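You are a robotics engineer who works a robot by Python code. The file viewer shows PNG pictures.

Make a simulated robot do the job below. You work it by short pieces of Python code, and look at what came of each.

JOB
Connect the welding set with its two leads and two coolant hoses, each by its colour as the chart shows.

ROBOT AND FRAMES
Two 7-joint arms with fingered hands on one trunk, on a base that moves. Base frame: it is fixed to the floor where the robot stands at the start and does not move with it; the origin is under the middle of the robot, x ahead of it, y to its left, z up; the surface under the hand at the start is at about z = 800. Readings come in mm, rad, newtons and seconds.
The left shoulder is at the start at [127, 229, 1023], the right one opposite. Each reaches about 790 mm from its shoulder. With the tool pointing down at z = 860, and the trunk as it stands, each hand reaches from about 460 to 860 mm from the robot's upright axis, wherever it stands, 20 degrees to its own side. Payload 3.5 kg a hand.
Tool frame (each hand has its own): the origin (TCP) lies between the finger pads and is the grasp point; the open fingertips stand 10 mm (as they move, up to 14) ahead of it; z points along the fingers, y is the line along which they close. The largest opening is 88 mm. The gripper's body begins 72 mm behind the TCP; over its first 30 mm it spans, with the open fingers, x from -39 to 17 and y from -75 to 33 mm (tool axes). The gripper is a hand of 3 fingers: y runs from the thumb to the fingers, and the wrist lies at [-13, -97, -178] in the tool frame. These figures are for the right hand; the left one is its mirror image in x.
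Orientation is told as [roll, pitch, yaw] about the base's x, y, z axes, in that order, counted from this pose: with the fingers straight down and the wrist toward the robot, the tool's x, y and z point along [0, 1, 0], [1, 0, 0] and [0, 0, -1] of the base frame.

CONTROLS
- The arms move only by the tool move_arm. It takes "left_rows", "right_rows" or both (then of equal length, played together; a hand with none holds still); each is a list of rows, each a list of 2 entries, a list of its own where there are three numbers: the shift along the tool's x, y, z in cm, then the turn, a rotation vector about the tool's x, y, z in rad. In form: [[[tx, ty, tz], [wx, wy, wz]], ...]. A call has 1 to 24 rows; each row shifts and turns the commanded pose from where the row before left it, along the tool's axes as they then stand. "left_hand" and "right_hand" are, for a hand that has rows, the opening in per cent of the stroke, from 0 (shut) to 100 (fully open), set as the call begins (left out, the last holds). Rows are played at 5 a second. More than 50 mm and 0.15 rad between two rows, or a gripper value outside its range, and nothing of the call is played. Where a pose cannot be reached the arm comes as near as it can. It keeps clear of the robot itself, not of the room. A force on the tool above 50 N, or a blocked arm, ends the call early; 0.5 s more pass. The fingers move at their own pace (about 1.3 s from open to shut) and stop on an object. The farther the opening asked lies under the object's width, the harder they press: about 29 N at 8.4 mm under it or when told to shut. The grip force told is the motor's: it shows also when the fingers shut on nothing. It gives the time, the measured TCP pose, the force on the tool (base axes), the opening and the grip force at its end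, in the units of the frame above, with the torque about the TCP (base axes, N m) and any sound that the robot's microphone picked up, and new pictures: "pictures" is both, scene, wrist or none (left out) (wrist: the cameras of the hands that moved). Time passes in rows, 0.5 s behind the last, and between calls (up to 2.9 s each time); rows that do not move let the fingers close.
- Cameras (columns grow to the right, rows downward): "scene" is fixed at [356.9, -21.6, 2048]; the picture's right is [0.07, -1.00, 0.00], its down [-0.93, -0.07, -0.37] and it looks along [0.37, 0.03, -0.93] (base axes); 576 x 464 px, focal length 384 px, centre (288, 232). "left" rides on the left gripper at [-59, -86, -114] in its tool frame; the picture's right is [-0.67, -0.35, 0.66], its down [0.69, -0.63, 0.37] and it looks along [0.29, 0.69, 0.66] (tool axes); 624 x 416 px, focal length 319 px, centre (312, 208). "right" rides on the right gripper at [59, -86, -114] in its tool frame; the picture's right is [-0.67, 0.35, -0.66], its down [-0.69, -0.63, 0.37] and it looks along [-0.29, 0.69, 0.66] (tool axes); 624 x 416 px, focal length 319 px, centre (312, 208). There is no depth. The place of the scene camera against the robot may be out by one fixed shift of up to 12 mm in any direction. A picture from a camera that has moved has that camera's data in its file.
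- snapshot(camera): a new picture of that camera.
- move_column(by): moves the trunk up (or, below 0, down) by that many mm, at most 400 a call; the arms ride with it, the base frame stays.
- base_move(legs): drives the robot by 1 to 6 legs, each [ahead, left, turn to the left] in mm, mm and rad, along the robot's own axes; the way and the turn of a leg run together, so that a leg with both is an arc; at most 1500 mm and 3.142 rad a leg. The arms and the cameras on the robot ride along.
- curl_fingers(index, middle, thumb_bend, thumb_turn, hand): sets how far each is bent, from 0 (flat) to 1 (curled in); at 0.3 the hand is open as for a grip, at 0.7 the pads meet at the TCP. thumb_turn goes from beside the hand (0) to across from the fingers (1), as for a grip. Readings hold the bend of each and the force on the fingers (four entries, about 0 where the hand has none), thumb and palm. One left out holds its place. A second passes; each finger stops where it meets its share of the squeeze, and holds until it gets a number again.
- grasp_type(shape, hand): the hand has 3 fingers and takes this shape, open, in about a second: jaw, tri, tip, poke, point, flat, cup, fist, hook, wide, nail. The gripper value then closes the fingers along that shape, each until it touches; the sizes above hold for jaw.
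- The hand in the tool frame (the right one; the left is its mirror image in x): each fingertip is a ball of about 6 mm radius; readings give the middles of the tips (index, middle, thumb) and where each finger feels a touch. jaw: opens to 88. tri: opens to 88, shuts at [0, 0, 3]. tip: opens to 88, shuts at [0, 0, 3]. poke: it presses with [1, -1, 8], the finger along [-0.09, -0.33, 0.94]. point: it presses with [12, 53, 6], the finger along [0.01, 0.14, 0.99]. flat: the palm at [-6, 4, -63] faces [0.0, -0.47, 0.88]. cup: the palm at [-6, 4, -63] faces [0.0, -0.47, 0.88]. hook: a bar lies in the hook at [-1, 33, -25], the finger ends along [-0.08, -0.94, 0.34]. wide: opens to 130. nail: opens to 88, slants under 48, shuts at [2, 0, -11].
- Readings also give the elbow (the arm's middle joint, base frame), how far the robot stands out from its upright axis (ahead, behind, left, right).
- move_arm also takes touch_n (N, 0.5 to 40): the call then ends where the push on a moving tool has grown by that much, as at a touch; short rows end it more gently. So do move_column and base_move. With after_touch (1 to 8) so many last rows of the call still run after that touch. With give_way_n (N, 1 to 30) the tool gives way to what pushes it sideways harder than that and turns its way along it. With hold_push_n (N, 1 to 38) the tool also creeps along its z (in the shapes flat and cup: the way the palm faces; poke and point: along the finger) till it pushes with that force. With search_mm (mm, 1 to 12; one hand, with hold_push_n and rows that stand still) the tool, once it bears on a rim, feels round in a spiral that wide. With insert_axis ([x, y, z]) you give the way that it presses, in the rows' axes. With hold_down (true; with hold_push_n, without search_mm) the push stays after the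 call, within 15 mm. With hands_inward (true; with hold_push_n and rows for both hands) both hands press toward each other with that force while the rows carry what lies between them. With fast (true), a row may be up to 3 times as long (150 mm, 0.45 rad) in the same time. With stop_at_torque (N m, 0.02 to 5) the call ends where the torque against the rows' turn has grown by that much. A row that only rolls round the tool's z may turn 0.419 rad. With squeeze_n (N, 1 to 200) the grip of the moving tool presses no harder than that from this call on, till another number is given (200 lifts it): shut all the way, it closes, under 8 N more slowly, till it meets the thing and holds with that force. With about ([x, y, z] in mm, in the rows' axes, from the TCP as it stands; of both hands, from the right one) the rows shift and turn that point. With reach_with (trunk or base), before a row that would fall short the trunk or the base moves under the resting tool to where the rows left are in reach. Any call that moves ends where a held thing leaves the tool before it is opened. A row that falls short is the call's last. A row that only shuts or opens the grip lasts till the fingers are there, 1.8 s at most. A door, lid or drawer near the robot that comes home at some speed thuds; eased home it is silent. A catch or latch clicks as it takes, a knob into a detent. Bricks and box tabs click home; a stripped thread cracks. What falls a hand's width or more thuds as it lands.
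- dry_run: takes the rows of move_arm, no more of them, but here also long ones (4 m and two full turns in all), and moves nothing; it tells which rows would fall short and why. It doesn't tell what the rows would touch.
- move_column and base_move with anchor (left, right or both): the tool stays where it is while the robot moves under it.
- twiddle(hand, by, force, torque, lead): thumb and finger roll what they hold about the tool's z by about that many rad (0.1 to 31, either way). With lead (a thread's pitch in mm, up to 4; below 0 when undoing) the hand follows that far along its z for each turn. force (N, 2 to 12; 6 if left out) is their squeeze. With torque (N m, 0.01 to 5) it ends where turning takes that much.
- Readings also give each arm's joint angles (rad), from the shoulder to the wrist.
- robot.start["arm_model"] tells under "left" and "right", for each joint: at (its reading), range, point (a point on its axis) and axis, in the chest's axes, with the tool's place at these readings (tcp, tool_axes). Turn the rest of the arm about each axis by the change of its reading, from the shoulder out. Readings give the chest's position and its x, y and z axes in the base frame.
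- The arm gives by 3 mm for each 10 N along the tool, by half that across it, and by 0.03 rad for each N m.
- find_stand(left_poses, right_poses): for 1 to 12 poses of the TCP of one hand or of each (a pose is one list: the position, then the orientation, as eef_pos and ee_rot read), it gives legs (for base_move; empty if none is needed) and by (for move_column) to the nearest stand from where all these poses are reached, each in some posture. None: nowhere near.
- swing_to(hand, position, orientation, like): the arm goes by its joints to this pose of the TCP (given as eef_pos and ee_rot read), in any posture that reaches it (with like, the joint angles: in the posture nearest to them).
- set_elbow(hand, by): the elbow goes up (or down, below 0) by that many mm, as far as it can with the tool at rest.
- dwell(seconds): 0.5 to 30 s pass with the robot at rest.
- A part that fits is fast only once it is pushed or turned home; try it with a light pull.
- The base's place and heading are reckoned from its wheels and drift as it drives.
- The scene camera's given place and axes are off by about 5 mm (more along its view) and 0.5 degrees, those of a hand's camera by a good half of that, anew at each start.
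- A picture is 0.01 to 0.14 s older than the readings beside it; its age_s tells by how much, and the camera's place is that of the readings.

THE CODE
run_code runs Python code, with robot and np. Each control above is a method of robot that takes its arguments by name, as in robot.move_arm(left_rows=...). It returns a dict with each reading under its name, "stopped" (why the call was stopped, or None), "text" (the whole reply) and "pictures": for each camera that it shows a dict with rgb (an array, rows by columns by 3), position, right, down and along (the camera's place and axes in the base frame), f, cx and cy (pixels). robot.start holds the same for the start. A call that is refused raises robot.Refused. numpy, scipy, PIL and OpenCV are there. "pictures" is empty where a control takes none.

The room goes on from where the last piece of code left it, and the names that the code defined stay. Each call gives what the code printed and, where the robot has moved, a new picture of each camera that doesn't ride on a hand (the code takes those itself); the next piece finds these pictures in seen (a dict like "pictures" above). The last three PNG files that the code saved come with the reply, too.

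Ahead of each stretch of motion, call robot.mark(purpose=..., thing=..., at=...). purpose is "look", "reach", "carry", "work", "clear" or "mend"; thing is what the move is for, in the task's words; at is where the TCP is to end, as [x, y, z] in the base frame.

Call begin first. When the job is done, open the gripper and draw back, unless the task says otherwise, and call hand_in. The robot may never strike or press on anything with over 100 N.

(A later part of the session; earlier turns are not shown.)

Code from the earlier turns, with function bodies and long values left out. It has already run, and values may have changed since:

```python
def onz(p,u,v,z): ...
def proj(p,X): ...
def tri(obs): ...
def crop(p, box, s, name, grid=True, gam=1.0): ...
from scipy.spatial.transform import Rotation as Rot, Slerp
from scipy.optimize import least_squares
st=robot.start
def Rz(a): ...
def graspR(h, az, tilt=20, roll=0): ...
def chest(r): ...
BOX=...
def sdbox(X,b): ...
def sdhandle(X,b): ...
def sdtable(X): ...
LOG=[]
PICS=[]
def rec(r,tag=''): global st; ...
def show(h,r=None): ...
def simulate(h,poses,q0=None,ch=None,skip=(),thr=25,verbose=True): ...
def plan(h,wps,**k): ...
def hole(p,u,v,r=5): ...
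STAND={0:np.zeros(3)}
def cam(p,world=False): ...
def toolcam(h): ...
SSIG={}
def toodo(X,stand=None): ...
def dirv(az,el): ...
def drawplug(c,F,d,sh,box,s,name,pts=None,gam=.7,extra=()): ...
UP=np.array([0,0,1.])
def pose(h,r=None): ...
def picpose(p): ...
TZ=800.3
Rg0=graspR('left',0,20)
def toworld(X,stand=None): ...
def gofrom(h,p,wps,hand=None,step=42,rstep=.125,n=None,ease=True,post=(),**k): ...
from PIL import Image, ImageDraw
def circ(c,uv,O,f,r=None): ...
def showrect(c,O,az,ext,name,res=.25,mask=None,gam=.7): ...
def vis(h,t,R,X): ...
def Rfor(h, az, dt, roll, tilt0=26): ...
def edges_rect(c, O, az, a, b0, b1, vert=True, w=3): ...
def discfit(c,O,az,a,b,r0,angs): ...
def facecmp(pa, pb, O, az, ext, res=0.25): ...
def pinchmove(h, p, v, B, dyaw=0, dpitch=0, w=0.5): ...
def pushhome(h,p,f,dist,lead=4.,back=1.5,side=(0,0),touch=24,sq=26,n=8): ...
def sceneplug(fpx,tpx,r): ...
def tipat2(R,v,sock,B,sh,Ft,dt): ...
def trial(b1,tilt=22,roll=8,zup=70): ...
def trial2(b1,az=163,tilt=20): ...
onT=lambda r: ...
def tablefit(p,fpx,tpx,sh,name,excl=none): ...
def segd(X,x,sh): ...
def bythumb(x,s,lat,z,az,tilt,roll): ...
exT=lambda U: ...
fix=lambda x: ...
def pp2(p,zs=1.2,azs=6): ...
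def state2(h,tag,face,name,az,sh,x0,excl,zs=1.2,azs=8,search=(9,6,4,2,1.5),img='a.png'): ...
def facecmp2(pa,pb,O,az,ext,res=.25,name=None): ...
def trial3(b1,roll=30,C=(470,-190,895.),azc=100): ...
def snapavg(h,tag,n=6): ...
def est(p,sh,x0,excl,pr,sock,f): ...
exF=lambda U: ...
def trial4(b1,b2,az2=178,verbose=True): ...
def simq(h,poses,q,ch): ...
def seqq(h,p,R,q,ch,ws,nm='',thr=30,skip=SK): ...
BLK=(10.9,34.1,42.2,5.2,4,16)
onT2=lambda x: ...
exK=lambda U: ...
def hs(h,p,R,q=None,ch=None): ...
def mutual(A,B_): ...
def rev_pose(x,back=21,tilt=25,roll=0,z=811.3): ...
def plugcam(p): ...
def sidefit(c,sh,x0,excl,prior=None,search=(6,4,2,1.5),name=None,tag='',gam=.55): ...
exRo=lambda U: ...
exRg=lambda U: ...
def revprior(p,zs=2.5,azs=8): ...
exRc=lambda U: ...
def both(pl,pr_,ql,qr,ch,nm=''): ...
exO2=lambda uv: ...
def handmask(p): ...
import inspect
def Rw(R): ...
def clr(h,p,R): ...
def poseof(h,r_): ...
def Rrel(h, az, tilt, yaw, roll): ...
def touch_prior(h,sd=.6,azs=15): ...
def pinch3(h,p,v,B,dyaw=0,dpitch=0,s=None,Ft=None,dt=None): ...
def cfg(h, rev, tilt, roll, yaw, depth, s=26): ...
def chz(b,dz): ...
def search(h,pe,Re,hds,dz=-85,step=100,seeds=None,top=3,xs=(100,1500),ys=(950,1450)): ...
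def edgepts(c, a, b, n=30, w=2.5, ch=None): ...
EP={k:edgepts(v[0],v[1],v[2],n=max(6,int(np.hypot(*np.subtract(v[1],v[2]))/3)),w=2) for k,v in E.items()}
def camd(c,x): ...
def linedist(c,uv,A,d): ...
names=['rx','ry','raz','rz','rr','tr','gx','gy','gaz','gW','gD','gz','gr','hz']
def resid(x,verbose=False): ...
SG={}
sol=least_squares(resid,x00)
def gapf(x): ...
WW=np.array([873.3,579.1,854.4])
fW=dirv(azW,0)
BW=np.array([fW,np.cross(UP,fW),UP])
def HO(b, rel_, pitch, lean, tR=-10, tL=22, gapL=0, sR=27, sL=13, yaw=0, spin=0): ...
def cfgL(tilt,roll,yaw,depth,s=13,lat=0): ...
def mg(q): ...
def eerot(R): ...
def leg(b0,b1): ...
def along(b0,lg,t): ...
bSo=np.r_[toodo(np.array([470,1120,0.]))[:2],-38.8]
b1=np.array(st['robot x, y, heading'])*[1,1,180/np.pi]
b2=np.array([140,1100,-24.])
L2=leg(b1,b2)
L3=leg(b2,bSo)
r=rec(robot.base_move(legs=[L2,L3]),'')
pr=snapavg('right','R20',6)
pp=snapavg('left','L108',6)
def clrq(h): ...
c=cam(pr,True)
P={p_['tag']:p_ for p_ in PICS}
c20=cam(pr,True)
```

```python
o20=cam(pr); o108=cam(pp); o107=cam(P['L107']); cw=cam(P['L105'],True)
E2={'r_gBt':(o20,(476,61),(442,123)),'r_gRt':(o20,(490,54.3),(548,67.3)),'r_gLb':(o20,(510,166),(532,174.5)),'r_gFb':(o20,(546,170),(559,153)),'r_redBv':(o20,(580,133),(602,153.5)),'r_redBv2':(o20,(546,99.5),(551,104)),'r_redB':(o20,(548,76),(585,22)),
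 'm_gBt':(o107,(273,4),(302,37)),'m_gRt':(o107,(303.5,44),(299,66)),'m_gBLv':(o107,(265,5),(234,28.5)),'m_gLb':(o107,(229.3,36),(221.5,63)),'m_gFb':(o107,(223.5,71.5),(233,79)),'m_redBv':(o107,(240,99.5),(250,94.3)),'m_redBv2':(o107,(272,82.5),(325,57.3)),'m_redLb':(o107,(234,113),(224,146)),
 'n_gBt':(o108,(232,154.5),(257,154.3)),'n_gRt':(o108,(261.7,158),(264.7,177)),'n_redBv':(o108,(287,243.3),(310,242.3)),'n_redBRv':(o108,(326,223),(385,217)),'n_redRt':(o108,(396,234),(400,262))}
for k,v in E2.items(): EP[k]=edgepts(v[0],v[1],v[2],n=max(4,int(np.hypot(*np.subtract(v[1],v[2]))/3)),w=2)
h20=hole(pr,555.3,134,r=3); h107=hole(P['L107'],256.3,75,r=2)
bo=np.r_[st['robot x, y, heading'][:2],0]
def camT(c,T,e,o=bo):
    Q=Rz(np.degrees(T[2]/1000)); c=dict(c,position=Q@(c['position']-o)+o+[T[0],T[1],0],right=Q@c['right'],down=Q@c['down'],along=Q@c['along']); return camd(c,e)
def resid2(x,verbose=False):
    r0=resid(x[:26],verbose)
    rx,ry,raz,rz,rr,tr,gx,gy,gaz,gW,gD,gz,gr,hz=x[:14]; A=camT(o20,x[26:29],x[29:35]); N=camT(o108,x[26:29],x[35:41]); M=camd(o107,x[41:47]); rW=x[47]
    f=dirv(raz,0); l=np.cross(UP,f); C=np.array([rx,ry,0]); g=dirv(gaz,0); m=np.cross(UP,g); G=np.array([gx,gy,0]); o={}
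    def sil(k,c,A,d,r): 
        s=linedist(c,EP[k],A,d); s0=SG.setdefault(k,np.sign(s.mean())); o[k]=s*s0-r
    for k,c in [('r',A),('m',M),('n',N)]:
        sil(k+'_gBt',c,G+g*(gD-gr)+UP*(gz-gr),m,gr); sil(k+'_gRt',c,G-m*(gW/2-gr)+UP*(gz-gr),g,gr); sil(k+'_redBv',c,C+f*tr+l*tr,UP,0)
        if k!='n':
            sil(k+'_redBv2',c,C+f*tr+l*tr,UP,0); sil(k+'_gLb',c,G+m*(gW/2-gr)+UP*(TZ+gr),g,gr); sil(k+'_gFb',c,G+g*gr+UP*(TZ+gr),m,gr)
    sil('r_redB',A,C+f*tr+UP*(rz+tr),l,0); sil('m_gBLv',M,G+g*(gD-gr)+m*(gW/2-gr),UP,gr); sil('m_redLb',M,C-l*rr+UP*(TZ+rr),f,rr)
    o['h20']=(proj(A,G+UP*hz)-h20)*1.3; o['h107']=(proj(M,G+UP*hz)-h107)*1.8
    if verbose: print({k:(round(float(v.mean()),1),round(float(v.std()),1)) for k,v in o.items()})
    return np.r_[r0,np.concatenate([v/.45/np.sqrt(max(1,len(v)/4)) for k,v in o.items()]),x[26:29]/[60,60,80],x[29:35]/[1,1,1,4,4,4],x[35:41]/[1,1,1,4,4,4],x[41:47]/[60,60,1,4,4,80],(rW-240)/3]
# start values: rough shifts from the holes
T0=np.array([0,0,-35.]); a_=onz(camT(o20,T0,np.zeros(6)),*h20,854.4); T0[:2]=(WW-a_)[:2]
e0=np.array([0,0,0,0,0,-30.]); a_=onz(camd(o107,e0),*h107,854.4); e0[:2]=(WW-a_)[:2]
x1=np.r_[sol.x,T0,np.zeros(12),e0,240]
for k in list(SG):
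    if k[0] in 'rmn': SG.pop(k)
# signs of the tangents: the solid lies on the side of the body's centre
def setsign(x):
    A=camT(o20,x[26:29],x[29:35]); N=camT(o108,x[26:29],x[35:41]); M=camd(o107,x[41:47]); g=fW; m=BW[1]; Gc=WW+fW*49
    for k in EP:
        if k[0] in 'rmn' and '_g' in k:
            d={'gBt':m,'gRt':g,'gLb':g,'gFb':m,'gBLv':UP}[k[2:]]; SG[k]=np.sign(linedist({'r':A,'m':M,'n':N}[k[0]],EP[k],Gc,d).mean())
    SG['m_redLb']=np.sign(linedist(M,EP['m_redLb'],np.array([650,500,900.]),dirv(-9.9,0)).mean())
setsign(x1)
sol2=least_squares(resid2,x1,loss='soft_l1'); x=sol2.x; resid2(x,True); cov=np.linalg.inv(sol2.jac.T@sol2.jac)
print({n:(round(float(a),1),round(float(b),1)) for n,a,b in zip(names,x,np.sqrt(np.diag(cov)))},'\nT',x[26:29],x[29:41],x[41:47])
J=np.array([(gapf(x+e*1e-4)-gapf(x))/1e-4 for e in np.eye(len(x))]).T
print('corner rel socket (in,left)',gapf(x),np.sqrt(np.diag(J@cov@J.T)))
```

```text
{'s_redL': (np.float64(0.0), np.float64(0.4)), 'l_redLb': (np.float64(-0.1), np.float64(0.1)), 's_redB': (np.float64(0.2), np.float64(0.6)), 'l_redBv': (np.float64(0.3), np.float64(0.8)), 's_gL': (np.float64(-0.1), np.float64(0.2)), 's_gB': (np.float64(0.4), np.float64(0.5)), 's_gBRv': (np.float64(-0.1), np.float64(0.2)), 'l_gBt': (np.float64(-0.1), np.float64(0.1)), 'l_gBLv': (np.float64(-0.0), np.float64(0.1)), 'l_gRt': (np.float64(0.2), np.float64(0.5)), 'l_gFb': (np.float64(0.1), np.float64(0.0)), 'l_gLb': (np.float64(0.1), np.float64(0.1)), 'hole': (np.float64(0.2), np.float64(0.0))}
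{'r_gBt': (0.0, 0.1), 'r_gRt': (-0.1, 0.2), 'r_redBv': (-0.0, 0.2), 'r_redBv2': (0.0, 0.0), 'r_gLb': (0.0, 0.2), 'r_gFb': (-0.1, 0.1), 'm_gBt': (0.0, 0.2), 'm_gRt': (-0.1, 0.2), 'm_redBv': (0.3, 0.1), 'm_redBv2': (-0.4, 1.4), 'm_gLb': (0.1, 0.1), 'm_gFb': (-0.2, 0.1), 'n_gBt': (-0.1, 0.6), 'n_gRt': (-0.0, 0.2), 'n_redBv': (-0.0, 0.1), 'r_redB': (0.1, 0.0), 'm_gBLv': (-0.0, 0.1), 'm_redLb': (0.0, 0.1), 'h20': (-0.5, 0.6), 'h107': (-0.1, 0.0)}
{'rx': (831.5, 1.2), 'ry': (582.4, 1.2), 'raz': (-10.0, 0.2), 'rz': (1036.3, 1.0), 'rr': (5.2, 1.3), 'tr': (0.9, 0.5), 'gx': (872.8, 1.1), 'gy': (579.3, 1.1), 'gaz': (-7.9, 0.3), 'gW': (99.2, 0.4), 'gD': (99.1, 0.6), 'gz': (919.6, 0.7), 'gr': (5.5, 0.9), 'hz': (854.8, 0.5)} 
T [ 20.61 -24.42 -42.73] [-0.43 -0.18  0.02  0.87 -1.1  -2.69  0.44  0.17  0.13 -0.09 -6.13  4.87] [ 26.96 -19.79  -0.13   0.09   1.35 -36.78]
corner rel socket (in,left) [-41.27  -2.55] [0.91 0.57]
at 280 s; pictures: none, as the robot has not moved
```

```python
STAND[11]=x[26:29].copy(); print(cam(pr,True)['position'],camT(o20,x[26:29],np.zeros(6))['position'])
WW=np.array([x[6],x[7],854.6]); azW=x[8]; fW=dirv(azW,0); BW=np.array([fW,np.cross(UP,fW),UP])
g0=WW-BW[1]*49.6; BOX['green']=((g0[0],g0[1]),azW,99.1,99.2,919.6)
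f_=dirv(x[2],0); r0_=np.array([x[0],x[1],0])-f_*330.6-np.cross(UP,f_)*240; BOX['red']=((r0_[0],r0_[1]),x[2],330.6,240,1036.3); print(BOX['red'])
Wo=toodo(WW); azWo=azW-np.degrees(x[28]/1000); fWo=dirv(azWo,0); BWo=np.array([fWo,np.cross(UP,fWo),UP]); print(Wo,azWo)
print(clrq('right'),clrq('left'))
xr=sidefit(plugcam(pr),BLK,np.array([22.,1,23,0,26]),exRc,prior=revprior(pr),name='a.png',search=(6,4,2,1.5))
t,R=picpose(pr); Fw=t+R@Rg0.T@xr[:3]; dw=R@Rg0.T@dirv(*xr[3:]); print(Fw,dw)
mid=(pr['tips'][0]+pr['tips'][2])/2; print('s',(xr[:3]-Rg0@mid)@dirv(*xr[3:]))
drawplug(cam(pp),Fw,dw,BLK,(350,250,480,370),8,'b.png',pts=[t+R@a for a in pr['tips'][[0,2]]])
```

```text
[ 722.7   649.06 1289.94] [ 722.7   649.06 1289.94]
((np.float64(464.37670429406955), np.float64(403.2472085934088)), np.float64(-9.972273085542835), 330.6, 240, 1036.3)
[874.63 621.83 854.6 ] -5.416389368433276
{'fing': (140, 'red'), 'thumb': (179, 'red'), 'palm': (138, 'red'), 'flange': (152, 'red'), 'cam': (220, 'red'), 'wrist': (151, 'red'), 'upper': (22, 'red'), 'fore': (20, 'red')} {'fing': (252, 'red'), 'thumb': (277, 'red'), 'palm': (296, 'red'), 'flange': (358, 'red'), 'cam': (407, 'red'), 'wrist': (401, 'red'), 'upper': (471, 'table'), 'fore': (409, 'red')}
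 x [22.01  1.24 21.53  1.06 26.54] sd [0.23 0.76 0.86 1.27 1.19] cost 5.0 n 34 tip [36.32  1.51 28.68]
[ 827.18  734.41 1219.39] [ 0.36 -0.54  0.76]
s 26.39454950147903
Traceback (most recent call last):
  File "code220", line 10, in <module>
    drawplug(cam(pp),Fw,dw,BLK,(350,250,480,370),8,'b.png',pts=[t+R@a for a in pr['tips'][[0,2]]])
    ~~~~~~~~^^^^^^^^^^^^^^^^^^^^^^^^^^^^^^^^^^^^^^^^^^^^^^^^^^^^^^^^^^^^^^^^^^^^^^^^^^^^^^^^^^^^^^
  File "code18", line 34, in drawplug
    for u in (pts-box[:2])*s: dr.ellipse([u[0]-1,u[1]-1,u[0]+1,u[1]+1],fill='lime')
              ~~~^~~~~~~~
TypeError: unsupported operand type(s) for -: 'list' and 'tuple'
at 280 s; pictures: a.png, b.png
```

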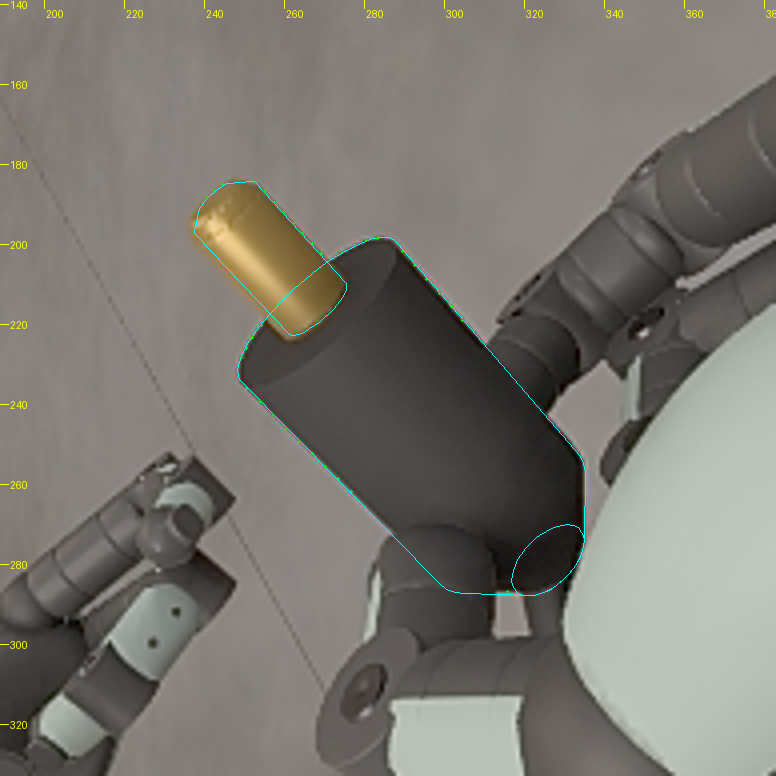

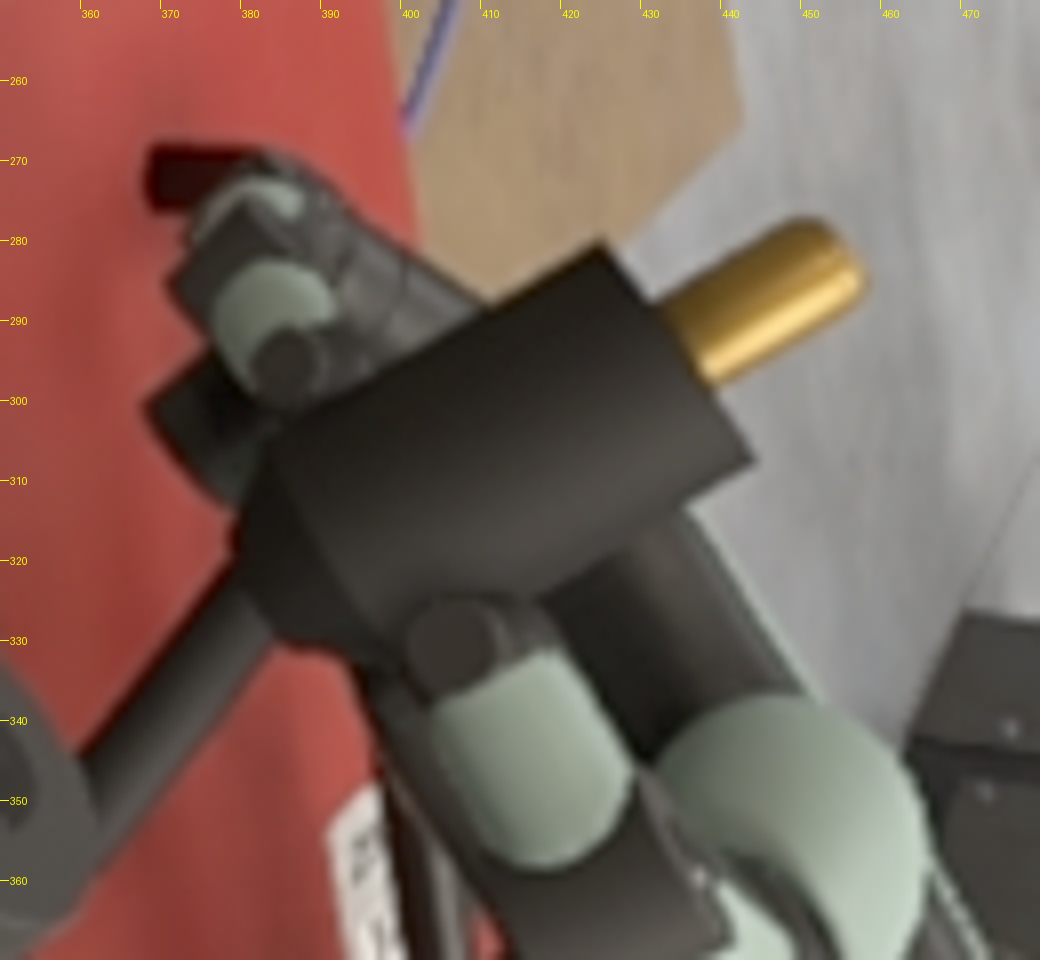

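```python
print(exRc)
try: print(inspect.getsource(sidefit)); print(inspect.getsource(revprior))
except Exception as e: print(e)
Rg1=graspR('right',0,20)
def plugcamL(p):
    tc=toolcam(p['h']); return dict(tc,rgb=p['rgb'],position=Rg1@tc['position'],right=Rg1@tc['right'],down=Rg1@tc['down'],along=Rg1@tc['along'])
def toL(p,Fw,dw):
    t,R=picpose(p); F=Rg1@R.T@(Fw-t); d=Rg1@R.T@dw; return np.r_[F,np.degrees(np.arctan2(d[1],d[0])),np.degrees(np.arcsin(d[2]))]
xl0=toL(pp,Fw,dw); print(xl0)
```

```text
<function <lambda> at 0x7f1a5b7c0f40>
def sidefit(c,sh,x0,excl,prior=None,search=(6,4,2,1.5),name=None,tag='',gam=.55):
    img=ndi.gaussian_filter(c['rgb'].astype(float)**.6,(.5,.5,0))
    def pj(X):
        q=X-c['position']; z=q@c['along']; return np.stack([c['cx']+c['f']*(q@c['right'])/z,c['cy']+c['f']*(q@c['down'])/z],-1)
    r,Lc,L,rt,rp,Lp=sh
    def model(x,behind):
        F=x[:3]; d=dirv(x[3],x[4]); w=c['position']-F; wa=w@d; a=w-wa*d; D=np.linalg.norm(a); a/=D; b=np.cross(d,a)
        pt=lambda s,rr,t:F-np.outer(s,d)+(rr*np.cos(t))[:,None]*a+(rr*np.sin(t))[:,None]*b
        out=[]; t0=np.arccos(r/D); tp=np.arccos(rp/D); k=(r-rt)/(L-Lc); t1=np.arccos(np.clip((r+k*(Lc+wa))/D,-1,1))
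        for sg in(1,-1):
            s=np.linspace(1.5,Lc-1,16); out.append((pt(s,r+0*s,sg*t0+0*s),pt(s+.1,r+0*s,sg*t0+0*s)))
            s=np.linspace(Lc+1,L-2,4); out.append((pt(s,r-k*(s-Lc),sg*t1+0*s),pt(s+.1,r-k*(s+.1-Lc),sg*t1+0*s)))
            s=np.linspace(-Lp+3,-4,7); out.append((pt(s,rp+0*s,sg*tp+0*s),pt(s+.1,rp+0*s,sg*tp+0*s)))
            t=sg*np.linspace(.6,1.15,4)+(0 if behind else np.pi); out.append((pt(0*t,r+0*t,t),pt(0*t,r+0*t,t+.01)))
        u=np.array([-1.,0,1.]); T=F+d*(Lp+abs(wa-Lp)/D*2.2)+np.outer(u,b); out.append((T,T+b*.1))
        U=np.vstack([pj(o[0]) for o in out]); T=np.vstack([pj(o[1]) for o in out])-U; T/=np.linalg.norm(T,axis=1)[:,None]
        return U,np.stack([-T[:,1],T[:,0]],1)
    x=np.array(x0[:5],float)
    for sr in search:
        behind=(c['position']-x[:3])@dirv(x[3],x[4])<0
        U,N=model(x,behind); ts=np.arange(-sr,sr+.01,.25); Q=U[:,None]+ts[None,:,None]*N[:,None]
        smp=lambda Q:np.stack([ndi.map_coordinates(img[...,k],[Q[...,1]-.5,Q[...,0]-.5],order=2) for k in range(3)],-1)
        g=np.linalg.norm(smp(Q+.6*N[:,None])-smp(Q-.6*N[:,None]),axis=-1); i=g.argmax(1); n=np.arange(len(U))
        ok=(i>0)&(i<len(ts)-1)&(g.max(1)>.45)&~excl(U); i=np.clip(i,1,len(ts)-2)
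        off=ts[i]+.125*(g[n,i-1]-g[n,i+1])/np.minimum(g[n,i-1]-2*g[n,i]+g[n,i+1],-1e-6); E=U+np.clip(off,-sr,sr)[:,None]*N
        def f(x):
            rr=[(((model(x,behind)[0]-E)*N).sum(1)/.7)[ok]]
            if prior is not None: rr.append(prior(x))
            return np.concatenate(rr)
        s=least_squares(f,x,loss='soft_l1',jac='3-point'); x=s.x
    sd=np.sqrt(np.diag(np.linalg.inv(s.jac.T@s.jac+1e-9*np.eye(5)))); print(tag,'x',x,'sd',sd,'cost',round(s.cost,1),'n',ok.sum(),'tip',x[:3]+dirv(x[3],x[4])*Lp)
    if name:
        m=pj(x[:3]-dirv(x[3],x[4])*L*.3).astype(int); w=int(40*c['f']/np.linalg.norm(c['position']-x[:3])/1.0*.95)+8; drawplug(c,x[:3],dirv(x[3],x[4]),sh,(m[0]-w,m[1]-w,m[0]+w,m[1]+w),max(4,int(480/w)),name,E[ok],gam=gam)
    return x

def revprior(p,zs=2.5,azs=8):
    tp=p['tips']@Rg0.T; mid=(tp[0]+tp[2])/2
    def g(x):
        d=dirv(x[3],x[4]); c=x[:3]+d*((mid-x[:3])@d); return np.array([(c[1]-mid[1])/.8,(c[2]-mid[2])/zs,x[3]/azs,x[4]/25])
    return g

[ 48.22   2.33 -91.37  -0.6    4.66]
at 280 s; pictures: none, as the robot has not moved
```

```python
hmL=handmask(pp)
def exL(U): 
    i=np.clip(U.astype(int),0,[623,415]); return hmL[i[:,1],i[:,0]]==0
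ex1=lambda U:(U[:,1]>322)&(U[:,0]>398)&(U[:,0]<420)|(np.hypot(U[:,0]-386,U[:,1]-299)<7)
prL=lambda x0,sp=3,sa=1.5:(lambda x:np.r_[(x[:3]-x0[:3])/sp,(x[3:]-x0[3:])/sa])
xl=sidefit(plugcamL(pp),BLK,xl0,ex1,prior=prL(xl0),name='a.png',search=(7,5,3,2,1.5)); print(xl-xl0)
tR,RRr=picpose(pr); tL,RLl=picpose(pp)
tipsR=np.array([Rg1@RLl.T@(tR+RRr@a-tL) for a in pr['tips']]); print('right tips in left plug frame',tipsR)
dl=dirv(*xl[3:]); print('s of right tips',(xl0[:3]-tipsR)@dirv(*xl0[3:]))
print('uv',[proj(plugcamL(pp),a+xl[:3]-xl0[:3]) for a in tipsR])
print('left tips',pp['tips']@Rg1.T)
```

```text
x [ 50.82   5.64 -90.5   -0.79   5.15] sd [0.32 0.78 1.92 0.67 1.37] cost 8.7 n 32 tip [ 66.76   5.42 -89.07]
[ 2.61  3.31  0.87 -0.19  0.49]
right tips in left plug frame [[  22.32   14.41  -93.53]
 [  20.86    1.12 -134.1 ]
 [  21.57  -13.99  -95.04]]
s of right tips [26.11 30.72 26.68]
uv [array([387.2, 288.9]), array([405.32, 323.82]), array([408.41, 324.62])]
left tips [[ -3.21  26.    10.86]
 [-20.35  -3.1   33.99]
 [ -2.57 -27.    10.88]]
at 280 s; pictures: a.png
```

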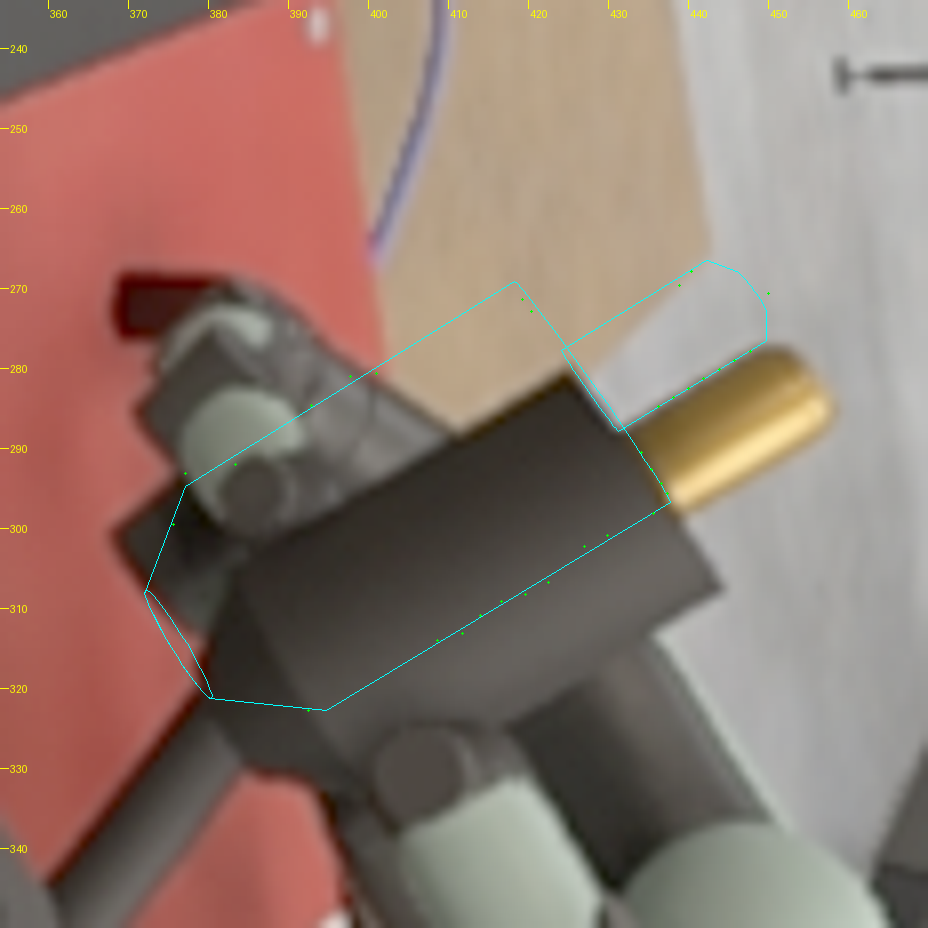

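```python
xi=xl.copy(); xi[1]-=9; xi[0]-=.5
xl=sidefit(plugcamL(pp),BLK,xi,ex1,prior=prL(xl0,6,2.5),name='a.png',search=(4,3,2,1.5)); print(xl-xl0)
print('uv',[proj(plugcamL(pp),a+xl[:3]-xl0[:3]) for a in tipsR])
```

```text
x [ 50.6   -1.47 -94.17  -0.53   5.46] sd [0.22 0.57 1.46 0.67 1.51] cost 6.2 n 52 tip [ 66.53  -1.61 -92.65]
[ 2.39 -3.79 -2.8   0.07  0.8 ]
uv [array([393.08, 299.03]), array([410.89, 333.45]), array([415.03, 336.03])]
at 280 s; pictures: a.png
```

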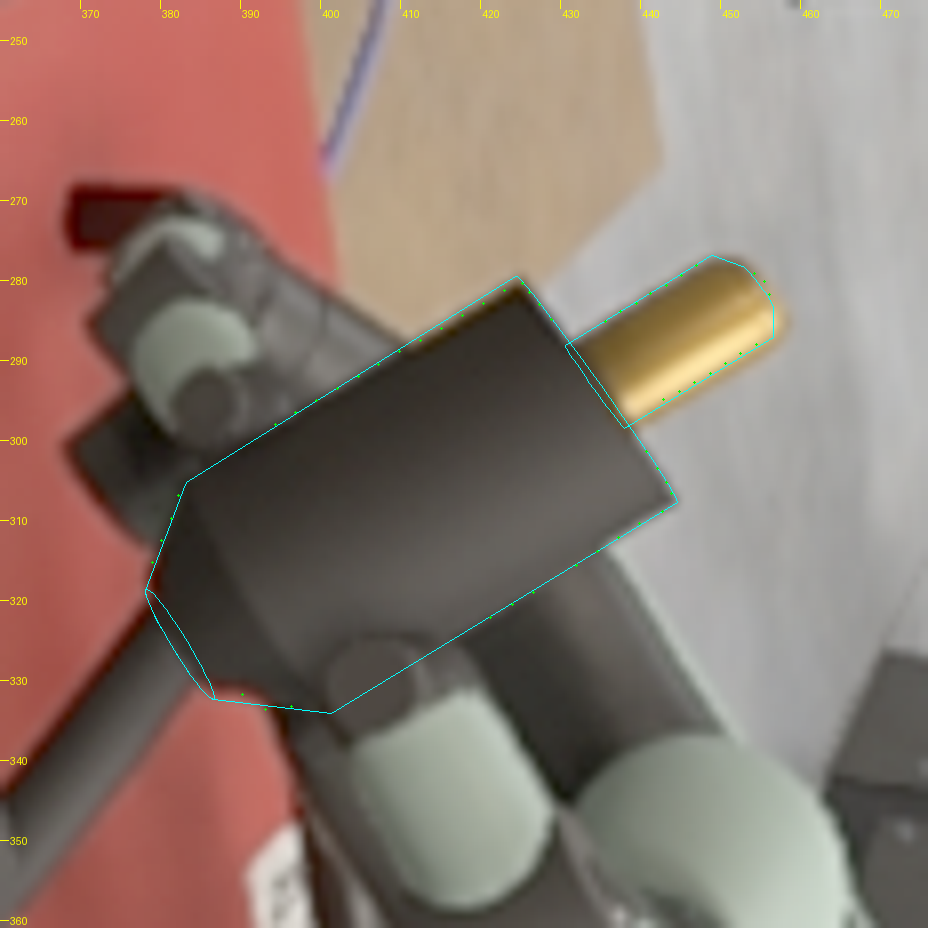

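```python
off=RLl@Rg1.T@(xl[:3]-xl0[:3])   # where the left camera sees the right hand, less where its readings put it
cR=cam(pr); cR=dict(cR,position=cR['position']+off)
def toLc(c):
    Q=Rg1@RLl.T; return dict(c,position=Q@(c['position']-tL),right=Q@c['right'],down=Q@c['down'],along=Q@c['along'])
cRL=toLc(cR); cLL=plugcamL(pp)
def over(c,box,s,pts,name,gam=.6):
    I=Image.fromarray((255*(c['rgb'].clip(0,255)/255.)**gam).astype(np.uint8)).crop(box).resize(((box[2]-box[0])*s,(box[3]-box[1])*s),Image.LANCZOS); D=ImageDraw.Draw(I)
    for u in range((box[0]//10+1)*10,box[2],10): D.text(((u-box[0])*s,0),'|%d'%u,fill='yellow')
    for v in range((box[1]//10+1)*10,box[3],10): D.text((0,(v-box[1])*s-5),'-%d'%v,fill='yellow')
    for X,r_ in pts:
        u=(proj(c,np.array(X,float))-box[:2])*s; rr=r_*c['f']/((X-c['position'])@c['along'])*s; D.ellipse([u[0]-rr,u[1]-rr,u[0]+rr,u[1]+rr],outline='cyan')
    I.save(name)
pts=[(a,3.) for a in pp['tips']@Rg1.T]
over(cRL,(150,235,270,400),6,pts,'a.png'); over(cLL,(200,150,380,390),4,pts,'b.png')
```

```text
at 280 s; pictures: a.png, b.png
```

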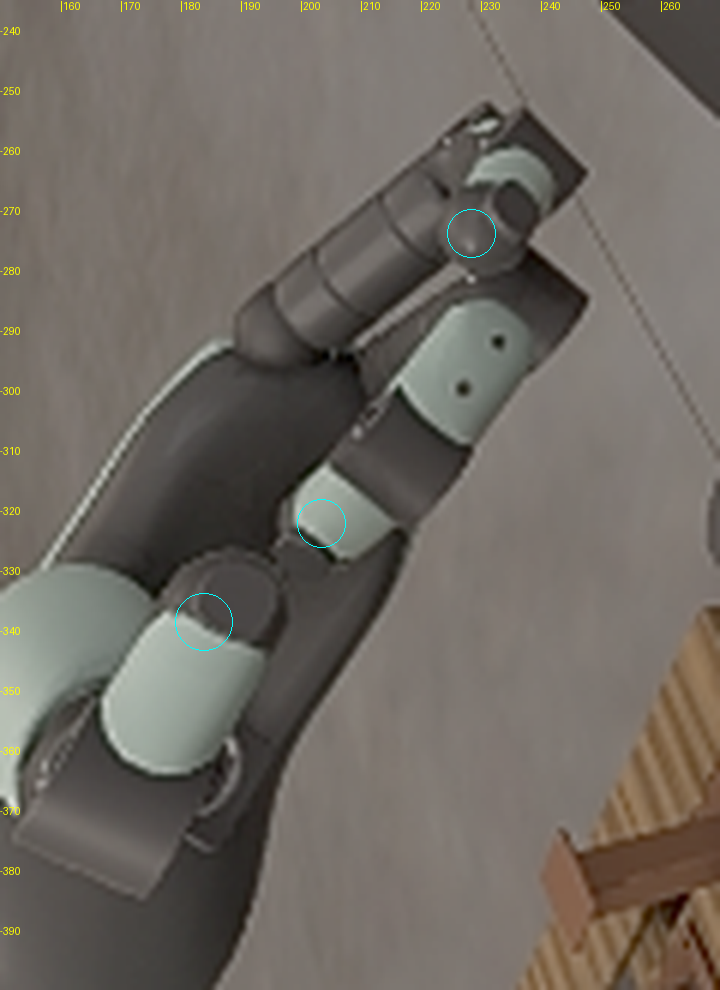

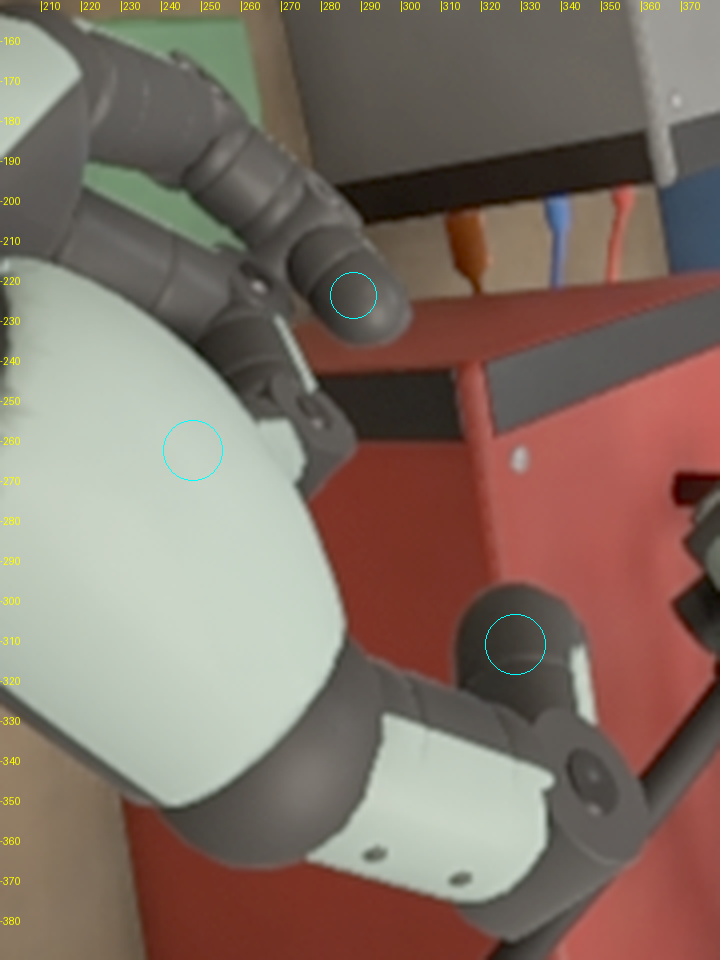

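```python
for nm,a,b in [('mid DIP',(278,251),(210.5,304.5)),('mid PIP',(264,221),(228.5,281)),('idx DIP',(280,197),(230.5,255.5)),('thumb IP',(347,344),(157.5,361))]:
    X,e=tri([(cLL,*a),(cRL,*b)]); print(nm,X,'tool',Rg1.T@X,e)
```

```text
mid DIP [-10.47   4.73  21.61] tool [  2.45   4.73 -23.89] [array([ 0.1, -0.1]), array([0. , 0.1])]
mid PIP [-11.86  27.15  20.68] tool [  4.07  27.15 -23.48] [array([ 0.3, -0.4]), array([0.1, 0.3])]
idx DIP [ 0.45 41.21 16.71] tool [ -6.14  41.21 -15.55] [array([ 1. , -1.5]), array([0.7, 1. ])]
thumb IP [ -0.01 -43.99  17.49] tool [ -5.97 -43.99 -16.44] [array([ 0.3, -1.5]), array([0.1, 0.9])]
at 280 s; pictures: none, as the robot has not moved
```

```python
def handover_pose(p,xl,xdes,gap=0):
    t,R=picpose(p); Fw=t+R@Rg1.T@xl[:3]; dw=R@Rg1.T@dirv(*xl[3:]); d0=R@Rg1.T@dirv(*xdes[3:]); ax=np.cross(d0,dw)
    R2=Rot.from_rotvec(ax/np.linalg.norm(ax)*np.arcsin(np.linalg.norm(ax))).as_matrix()@R
    return Fw-R2@Rg1.T@(np.array(xdes[:3])-[0,0,gap]),R2,Fw,dw
xdes=np.array([11.5,-1.8,10.0,0,-2.5])
p2,R2,FwL,dwL=handover_pose(pp,xl,xdes,32); print(p2)
poses,rows=plan('left',[(p2,R2)]); simulate('left',poses)
p3,R3,_,_=handover_pose(pp,xl,xdes,0); print(robot.dry_run(left_rows=plan('left',[(p2,R2),(p3,R3)])[1])['text'][:300])
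robot.mark(purpose='reach',thing='black lead plug in the right hand',at=[float(x) for x in p3])
r=gofrom('left',pp,[(p2,R2)],hand=32,n=5)
pp=snapavg('left','L109',6); pr=snapavg('right','R21',6)
x0=toL(pp,FwL,dwL); print(x0)
ex2=lambda U:handmask(pp)[np.clip(U[:,1].astype(int),0,415),np.clip(U[:,0].astype(int),0,623)]<0
xl=sidefit(plugcamL(pp),BLK,x0,ex2,prior=prL(x0,4,2),name='a.png',search=(6,4,2,1.5))
Image.fromarray(pr['rgb'].clip(0,255).astype(np.uint8)).resize((1248,832),Image.LANCZOS).save('b.png')
```

```text
[ 835.17  753.67 1215.39]
sim n 4 err 0.0 dq 0.22 q [ 2.39  1.15 -1.35  1.87 -1.83  0.64 -0.34] elbow [ 947. 1220. 1175.] {}
every row is in reach
left fingertips at the last pose, as now bent (base frame): [[835.0, 727.0, 1194.0], [827.0, 766.0, 1202.0], [803.0, 752.0, 1227.0]]
t 281.9 stopped None | pos [836.9, 754.7, 1214.2] rot [-1.78, 0.688, -0.679] F [0.3, 0.6, -0.6] T [-0.02, 0.01, -0.01] gap 28.6 grip 0.0
  tips [[-1.1, 20.1, -11.3], [6.6, -3.4, -39.5], [-2.6, -19.7, -10.7]] ff [0.0, 0.1, 0.0, 0.0, 0.0, 0.0] q [2.367, 1.154, -1.316, 1.88, -1.843, 0.66, -0.346] elbow [948.1, 1221.8, 1172.2] chest [500.1, 1089.5, 1002.9]
  extra {'right_touch': [[1.8, 7.4, -10.2], None, [0.9, -12.6, -11.2]], "left joints allow a turn about the tool's z of": [0.698, -4.189]}
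  touch(plug frame) [None, None, None] tips [[-4.9, -20.1, 10.2], [-7.3, 3.4, 39.4], [-6.1, 19.7, 9.2]]
[ 11.49  -4.51 -23.36   0.02  -2.31]
 x [ 11.45  -1.18 -24.61   0.8   -2.99] sd [0.18 0.8  1.36 0.84 1.41] cost 10.0 n 48 tip [ 27.42  -0.95 -25.44]
at 283 s; pictures: scene, a.png, b.png
```

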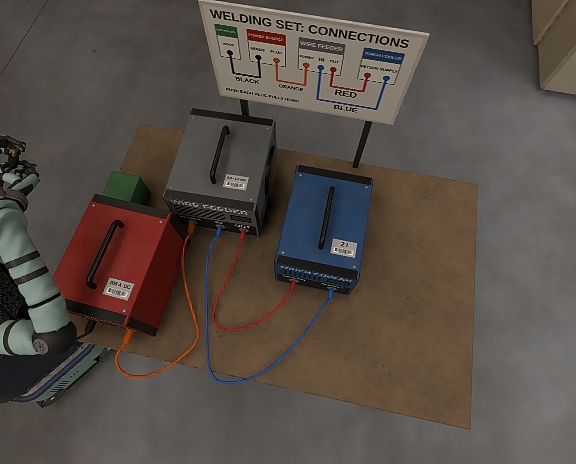

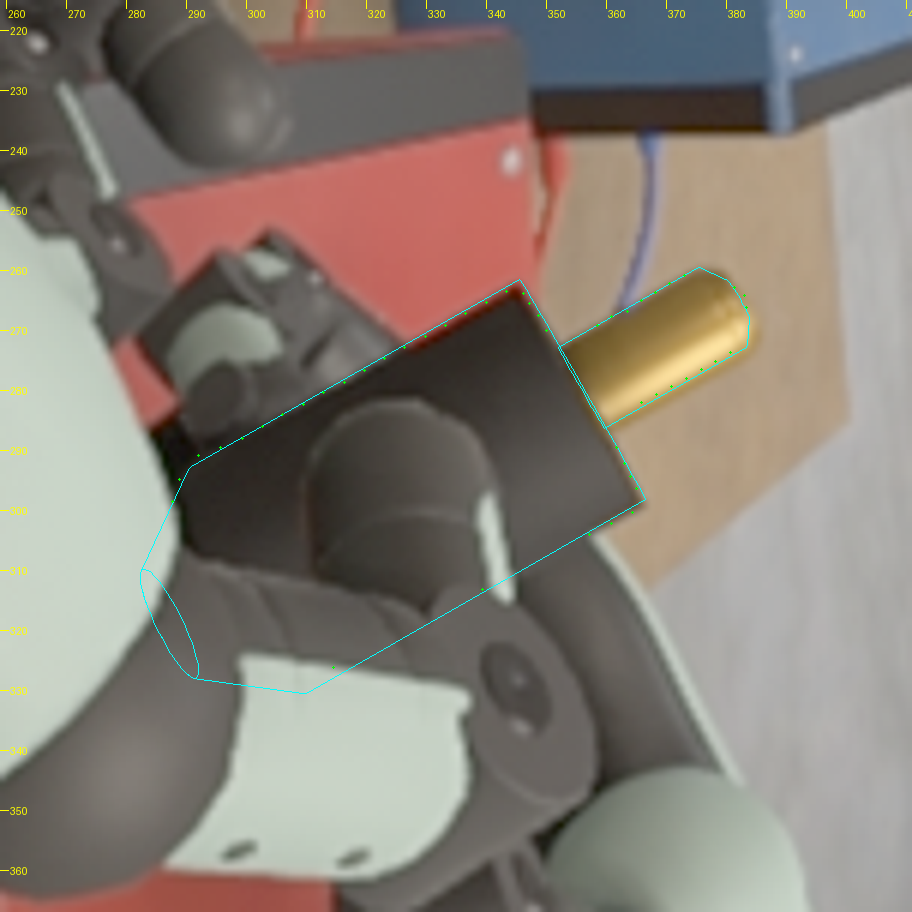

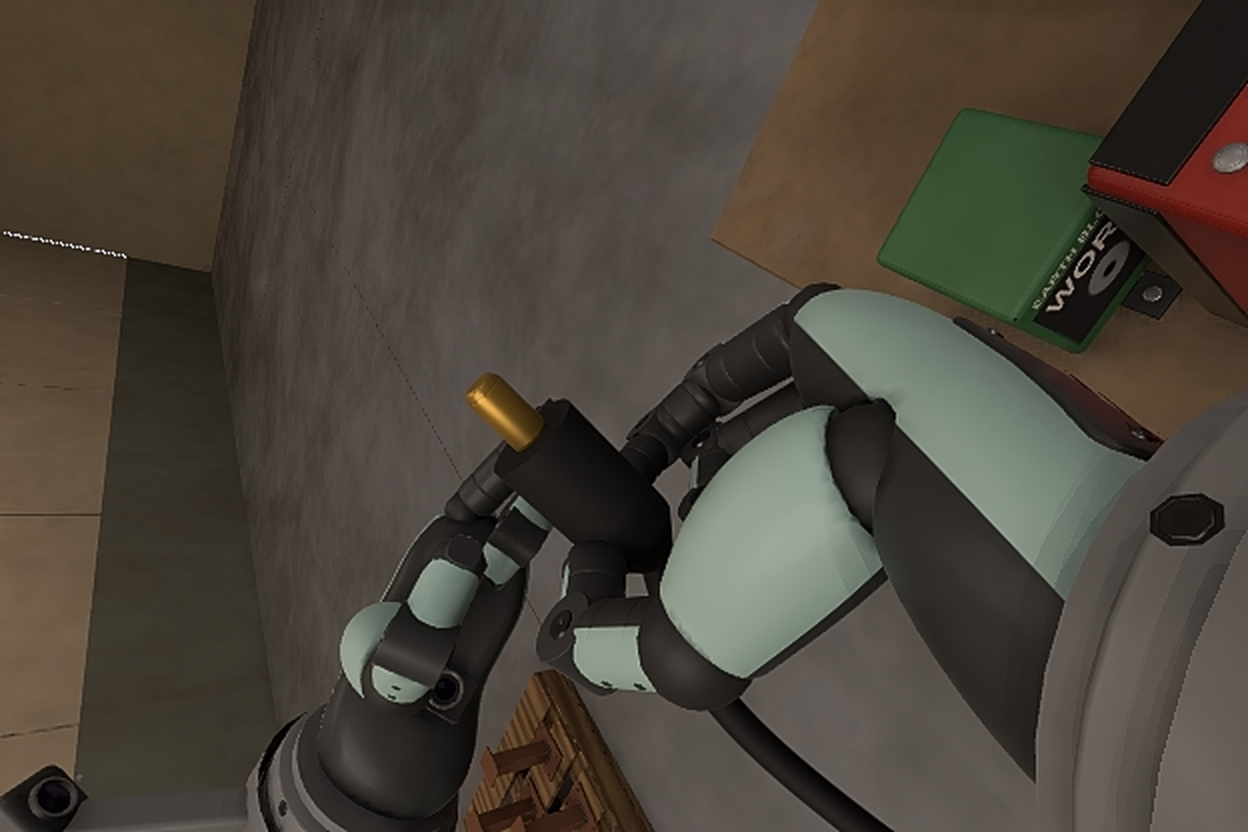

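```python
print(st['left_bend'])
last=None
for i,e in enumerate(LOG):
    r_=[x for x in e if isinstance(x,dict)][0]
    for h in('left','right'):
        if r_.get(h+'_shape')=='nail' and (h=='right' and i>100 or h=='left' and 60<i):
            k=(h,round(r_[h+'_finger_gap']/4),round(r_[h+'_gripper_force']/5),round(r_[h+'_fingertips'][1][2]/3))
            if k not in globals().setdefault('_seen',set()):
                _seen.add(k); print(i,h,r_[h+'_finger_gap'],r_[h+'_gripper_force'],r_[h+'_bend'],r_[h+'_fingertips'],r_[h+'_touch'][1],r_[h+'_finger forces'][:2])
```

```text
[0.67, 0.93, 0.5, 1.0]
61 left 12.3 26.2 [0.72, 1.0, 0.5, 1.0] [[-2.3, 11.5, -9.4], [7.7, -2.7, -49.5], [-5.1, -14.4, -12.1]] None [22.4, 0.1]
Traceback (most recent call last):
  File "code227", line 9, in <module>
    _seen.add(k); print(i,h,r_[h+'_finger_gap'],r_[h+'_gripper_force'],r_[h+'_bend'],r_[h+'_fingertips'],r_[h+'_touch'][1],r_[h+'_finger forces'][:2])
                                                                                                         ~~^^^^^^^^^^^^
KeyError: 'left_touch'
at 283 s; pictures: none, as the robot has not moved
```

```python
_seen=set()
for i,e in enumerate(LOG):
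    r_=[x for x in e if isinstance(x,dict)][0]
    for h in('left','right'):
        if r_.get(h+'_shape')=='nail':
            k=(h,round(r_[h+'_finger_gap']/5),round(r_[h+'_gripper_force']/6),round(r_[h+'_fingertips'][1][2]/4))
            if k not in _seen:
                _seen.add(k); print(i,h,r_[h+'_finger_gap'],r_[h+'_gripper_force'],r_[h+'_bend'],r_[h+'_fingertips'],(r_.get(h+'_touch') or [0,0])[1],r_[h+'_finger forces'][:2])
```

```text
13 left 79.5 0.1 [0.33, 0.92, 0.34, 0.98] [[-0.9, 43.7, 2.7], [7.1, -4.7, -38.6], [0.3, -47.2, 1.6]] 0 [0.1, 0.0]
14 left 33.7 0.0 [0.69, 0.93, 0.4, 1.0] [[-1.3, 19.3, -10.1], [6.7, -3.1, -39.9], [-0.6, -22.0, -11.6]] 0 [0.0, 0.0]
15 left 27.1 0.1 [0.69, 0.93, 0.5, 1.0] [[-1.5, 18.9, -11.1], [6.7, -3.1, -39.9], [-1.1, -19.8, -11.2]] 0 [0.0, 0.0]
17 left 13.8 4.3 [0.75, 0.93, 0.5, 1.0] [[-3.3, 7.3, -10.9], [6.7, -3.1, -39.9], [-1.3, -18.7, -12.0]] None [5.4, 0.0]
18 left 8.4 12.1 [0.75, 0.99, 0.5, 1.0] [[-5.6, 7.5, -11.5], [7.6, -2.6, -46.8], [-2.3, -14.1, -11.7]] None [16.4, 0.2]
19 left 7.3 5.6 [0.74, 1.0, 0.5, 1.0] [[-3.5, 8.3, -10.8], [5.8, -1.7, -49.3], [-3.8, -15.2, -11.1]] None [6.5, 0.0]
20 left 8.3 5.5 [0.74, 1.0, 0.5, 1.0] [[-3.5, 8.3, -10.8], [5.8, -1.7, -49.3], [-1.5, -15.4, -10.9]] None [6.5, 0.0]
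22 left 7.8 20.1 [0.75, 1.0, 0.5, 1.0] [[-4.3, 6.4, -12.5], [5.8, -1.7, -49.3], [-2.2, -14.0, -11.0]] None [19.4, 0.1]
25 left 7.9 6.4 [0.74, 1.0, 0.5, 1.0] [[-3.2, 7.6, -9.8], [7.0, -1.7, -50.5], [-1.0, -13.4, -10.6]] None [8.6, 0.0]
26 left 7.4 13.9 [0.75, 1.0, 0.5, 1.0] [[-2.8, 6.5, -8.8], [6.4, -2.0, -48.9], [-1.0, -13.4, -10.6]] None [15.6, 0.1]
27 left 7.2 28.3 [0.75, 1.0, 0.5, 1.0] [[-3.3, 6.2, -11.3], [6.4, -2.0, -48.9], [-1.7, -12.9, -12.0]] None [30.0, 0.0]
30 left 29.6 0.0 [0.68, 0.97, 0.46, 1.0] [[-1.3, 20.2, -11.5], [6.4, -3.0, -45.7], [-0.8, -21.4, -12.0]] 0 [0.1, 0.0]
31 left 27.6 0.1 [0.69, 0.93, 0.5, 1.0] [[-1.4, 18.8, -10.9], [7.4, -3.0, -39.7], [-0.9, -20.8, -12.0]] 0 [0.0, 0.0]
37 left 0.0 28.5 [0.77, 1.0, 0.56, 1.0] [[-3.5, 0.7, -10.9], [7.3, -2.1, -49.2], [-6.0, -4.9, -12.0]] [12.0, 15.3, -25.0] [0.0, 3.3]
40 left 8.7 20.1 [0.74, 0.98, 0.5, 1.0] [[-2.8, 8.3, -11.3], [6.8, -3.1, -45.4], [-1.9, -12.7, -12.4]] None [17.4, 0.0]
49 left 14.0 15.3 [0.73, 1.0, 0.5, 1.0] [[-2.7, 12.0, -9.9], [7.3, -3.8, -47.9], [-3.0, -16.1, -10.4]] None [14.8, 0.0]
50 left 13.3 14.7 [0.73, 1.0, 0.5, 1.0] [[-2.7, 12.0, -9.9], [7.7, -2.7, -49.5], [-3.0, -16.1, -10.4]] None [15.4, 0.0]
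52 left 13.3 22.2 [0.73, 1.0, 0.5, 1.0] [[-1.8, 11.3, -9.9], [7.7, -2.7, -49.5], [-5.0, -16.0, -11.6]] None [21.7, 0.0]
61 left 12.3 26.2 [0.72, 1.0, 0.5, 1.0] [[-2.3, 11.5, -9.4], [7.7, -2.7, -49.5], [-5.1, -14.4, -12.1]] None [22.4, 0.1]
65 left 16.3 15.2 [0.73, 0.97, 0.5, 1.0] [[-1.1, 13.0, -11.5], [6.8, -3.2, -44.8], [-1.6, -16.1, -12.3]] None [12.8, 0.0]
79 left 6.8 12.1 [0.75, 0.96, 0.5, 1.0] [[-3.1, 6.0, -9.9], [7.3, -3.7, -43.7], [-2.2, -15.8, -11.0]] None [13.0, 0.0]
80 left 5.8 14.2 [0.75, 1.0, 0.5, 1.0] [[-3.1, 6.0, -9.9], [7.3, -1.7, -50.2], [-1.0, -14.8, -10.9]] None [15.8, 0.0]
85 left 5.2 19.5 [0.75, 1.0, 0.5, 1.0] [[-2.8, 6.1, -9.6], [7.3, -1.7, -50.2], [-4.4, -15.2, -10.8]] None [22.5, 0.0]
98 left 7.4 19.9 [0.74, 1.0, 0.5, 1.0] [[-2.8, 7.8, -10.0], [7.1, -1.5, -49.2], [-0.8, -13.2, -11.7]] None [17.5, 0.0]
107 right 85.9 0.0 [0.31, 0.9, 0.33, 0.97] [[-0.6, 48.0, 2.0], [-6.7, -3.0, -36.0], [-0.6, -50.1, 1.1]] 0 [0.0, 0.0]
108 right 32.7 0.1 [0.64, 0.93, 0.45, 1.0] [[0.9, 21.8, -10.2], [-7.3, -3.5, -39.9], [1.2, -23.1, -12.2]] 0 [0.1, 0.0]
110 right 12.1 20.1 [0.73, 1.0, 0.5, 1.0] [[3.3, 11.0, -9.0], [-7.1, -2.3, -49.3], [2.1, -16.4, -10.9]] None [22.9, 0.1]
116 left 2.1 20.1 [0.76, 1.0, 0.5, 1.0] [[-2.7, 4.4, -10.8], [6.3, -2.4, -52.5], [-2.3, -13.7, -11.3]] [6.1, -1.0, -29.5] [12.9, 23.4]
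119 left 0.1 25.7 [0.77, 1.0, 0.5, 1.0] [[-3.7, -0.2, -11.5], [6.5, -2.0, -53.2], [-5.0, -12.6, -10.9]] [5.4, -3.4, -28.9] [20.9, 24.5]
121 left 42.7 0.0 [0.59, 0.95, 0.38, 1.0] [[0.2, 27.4, -11.2], [7.2, -4.0, -42.6], [-0.4, -28.2, -11.0]] [6.4, -2.5, -23.8] [0.0, 9.5]
122 left 40.8 0.2 [0.59, 0.93, 0.39, 1.0] [[-0.7, 26.0, -11.3], [7.5, -3.1, -38.9], [-1.3, -27.0, -11.1]] 0 [0.0, 0.0]
at 283 s; pictures: none, as the robot has not moved
```

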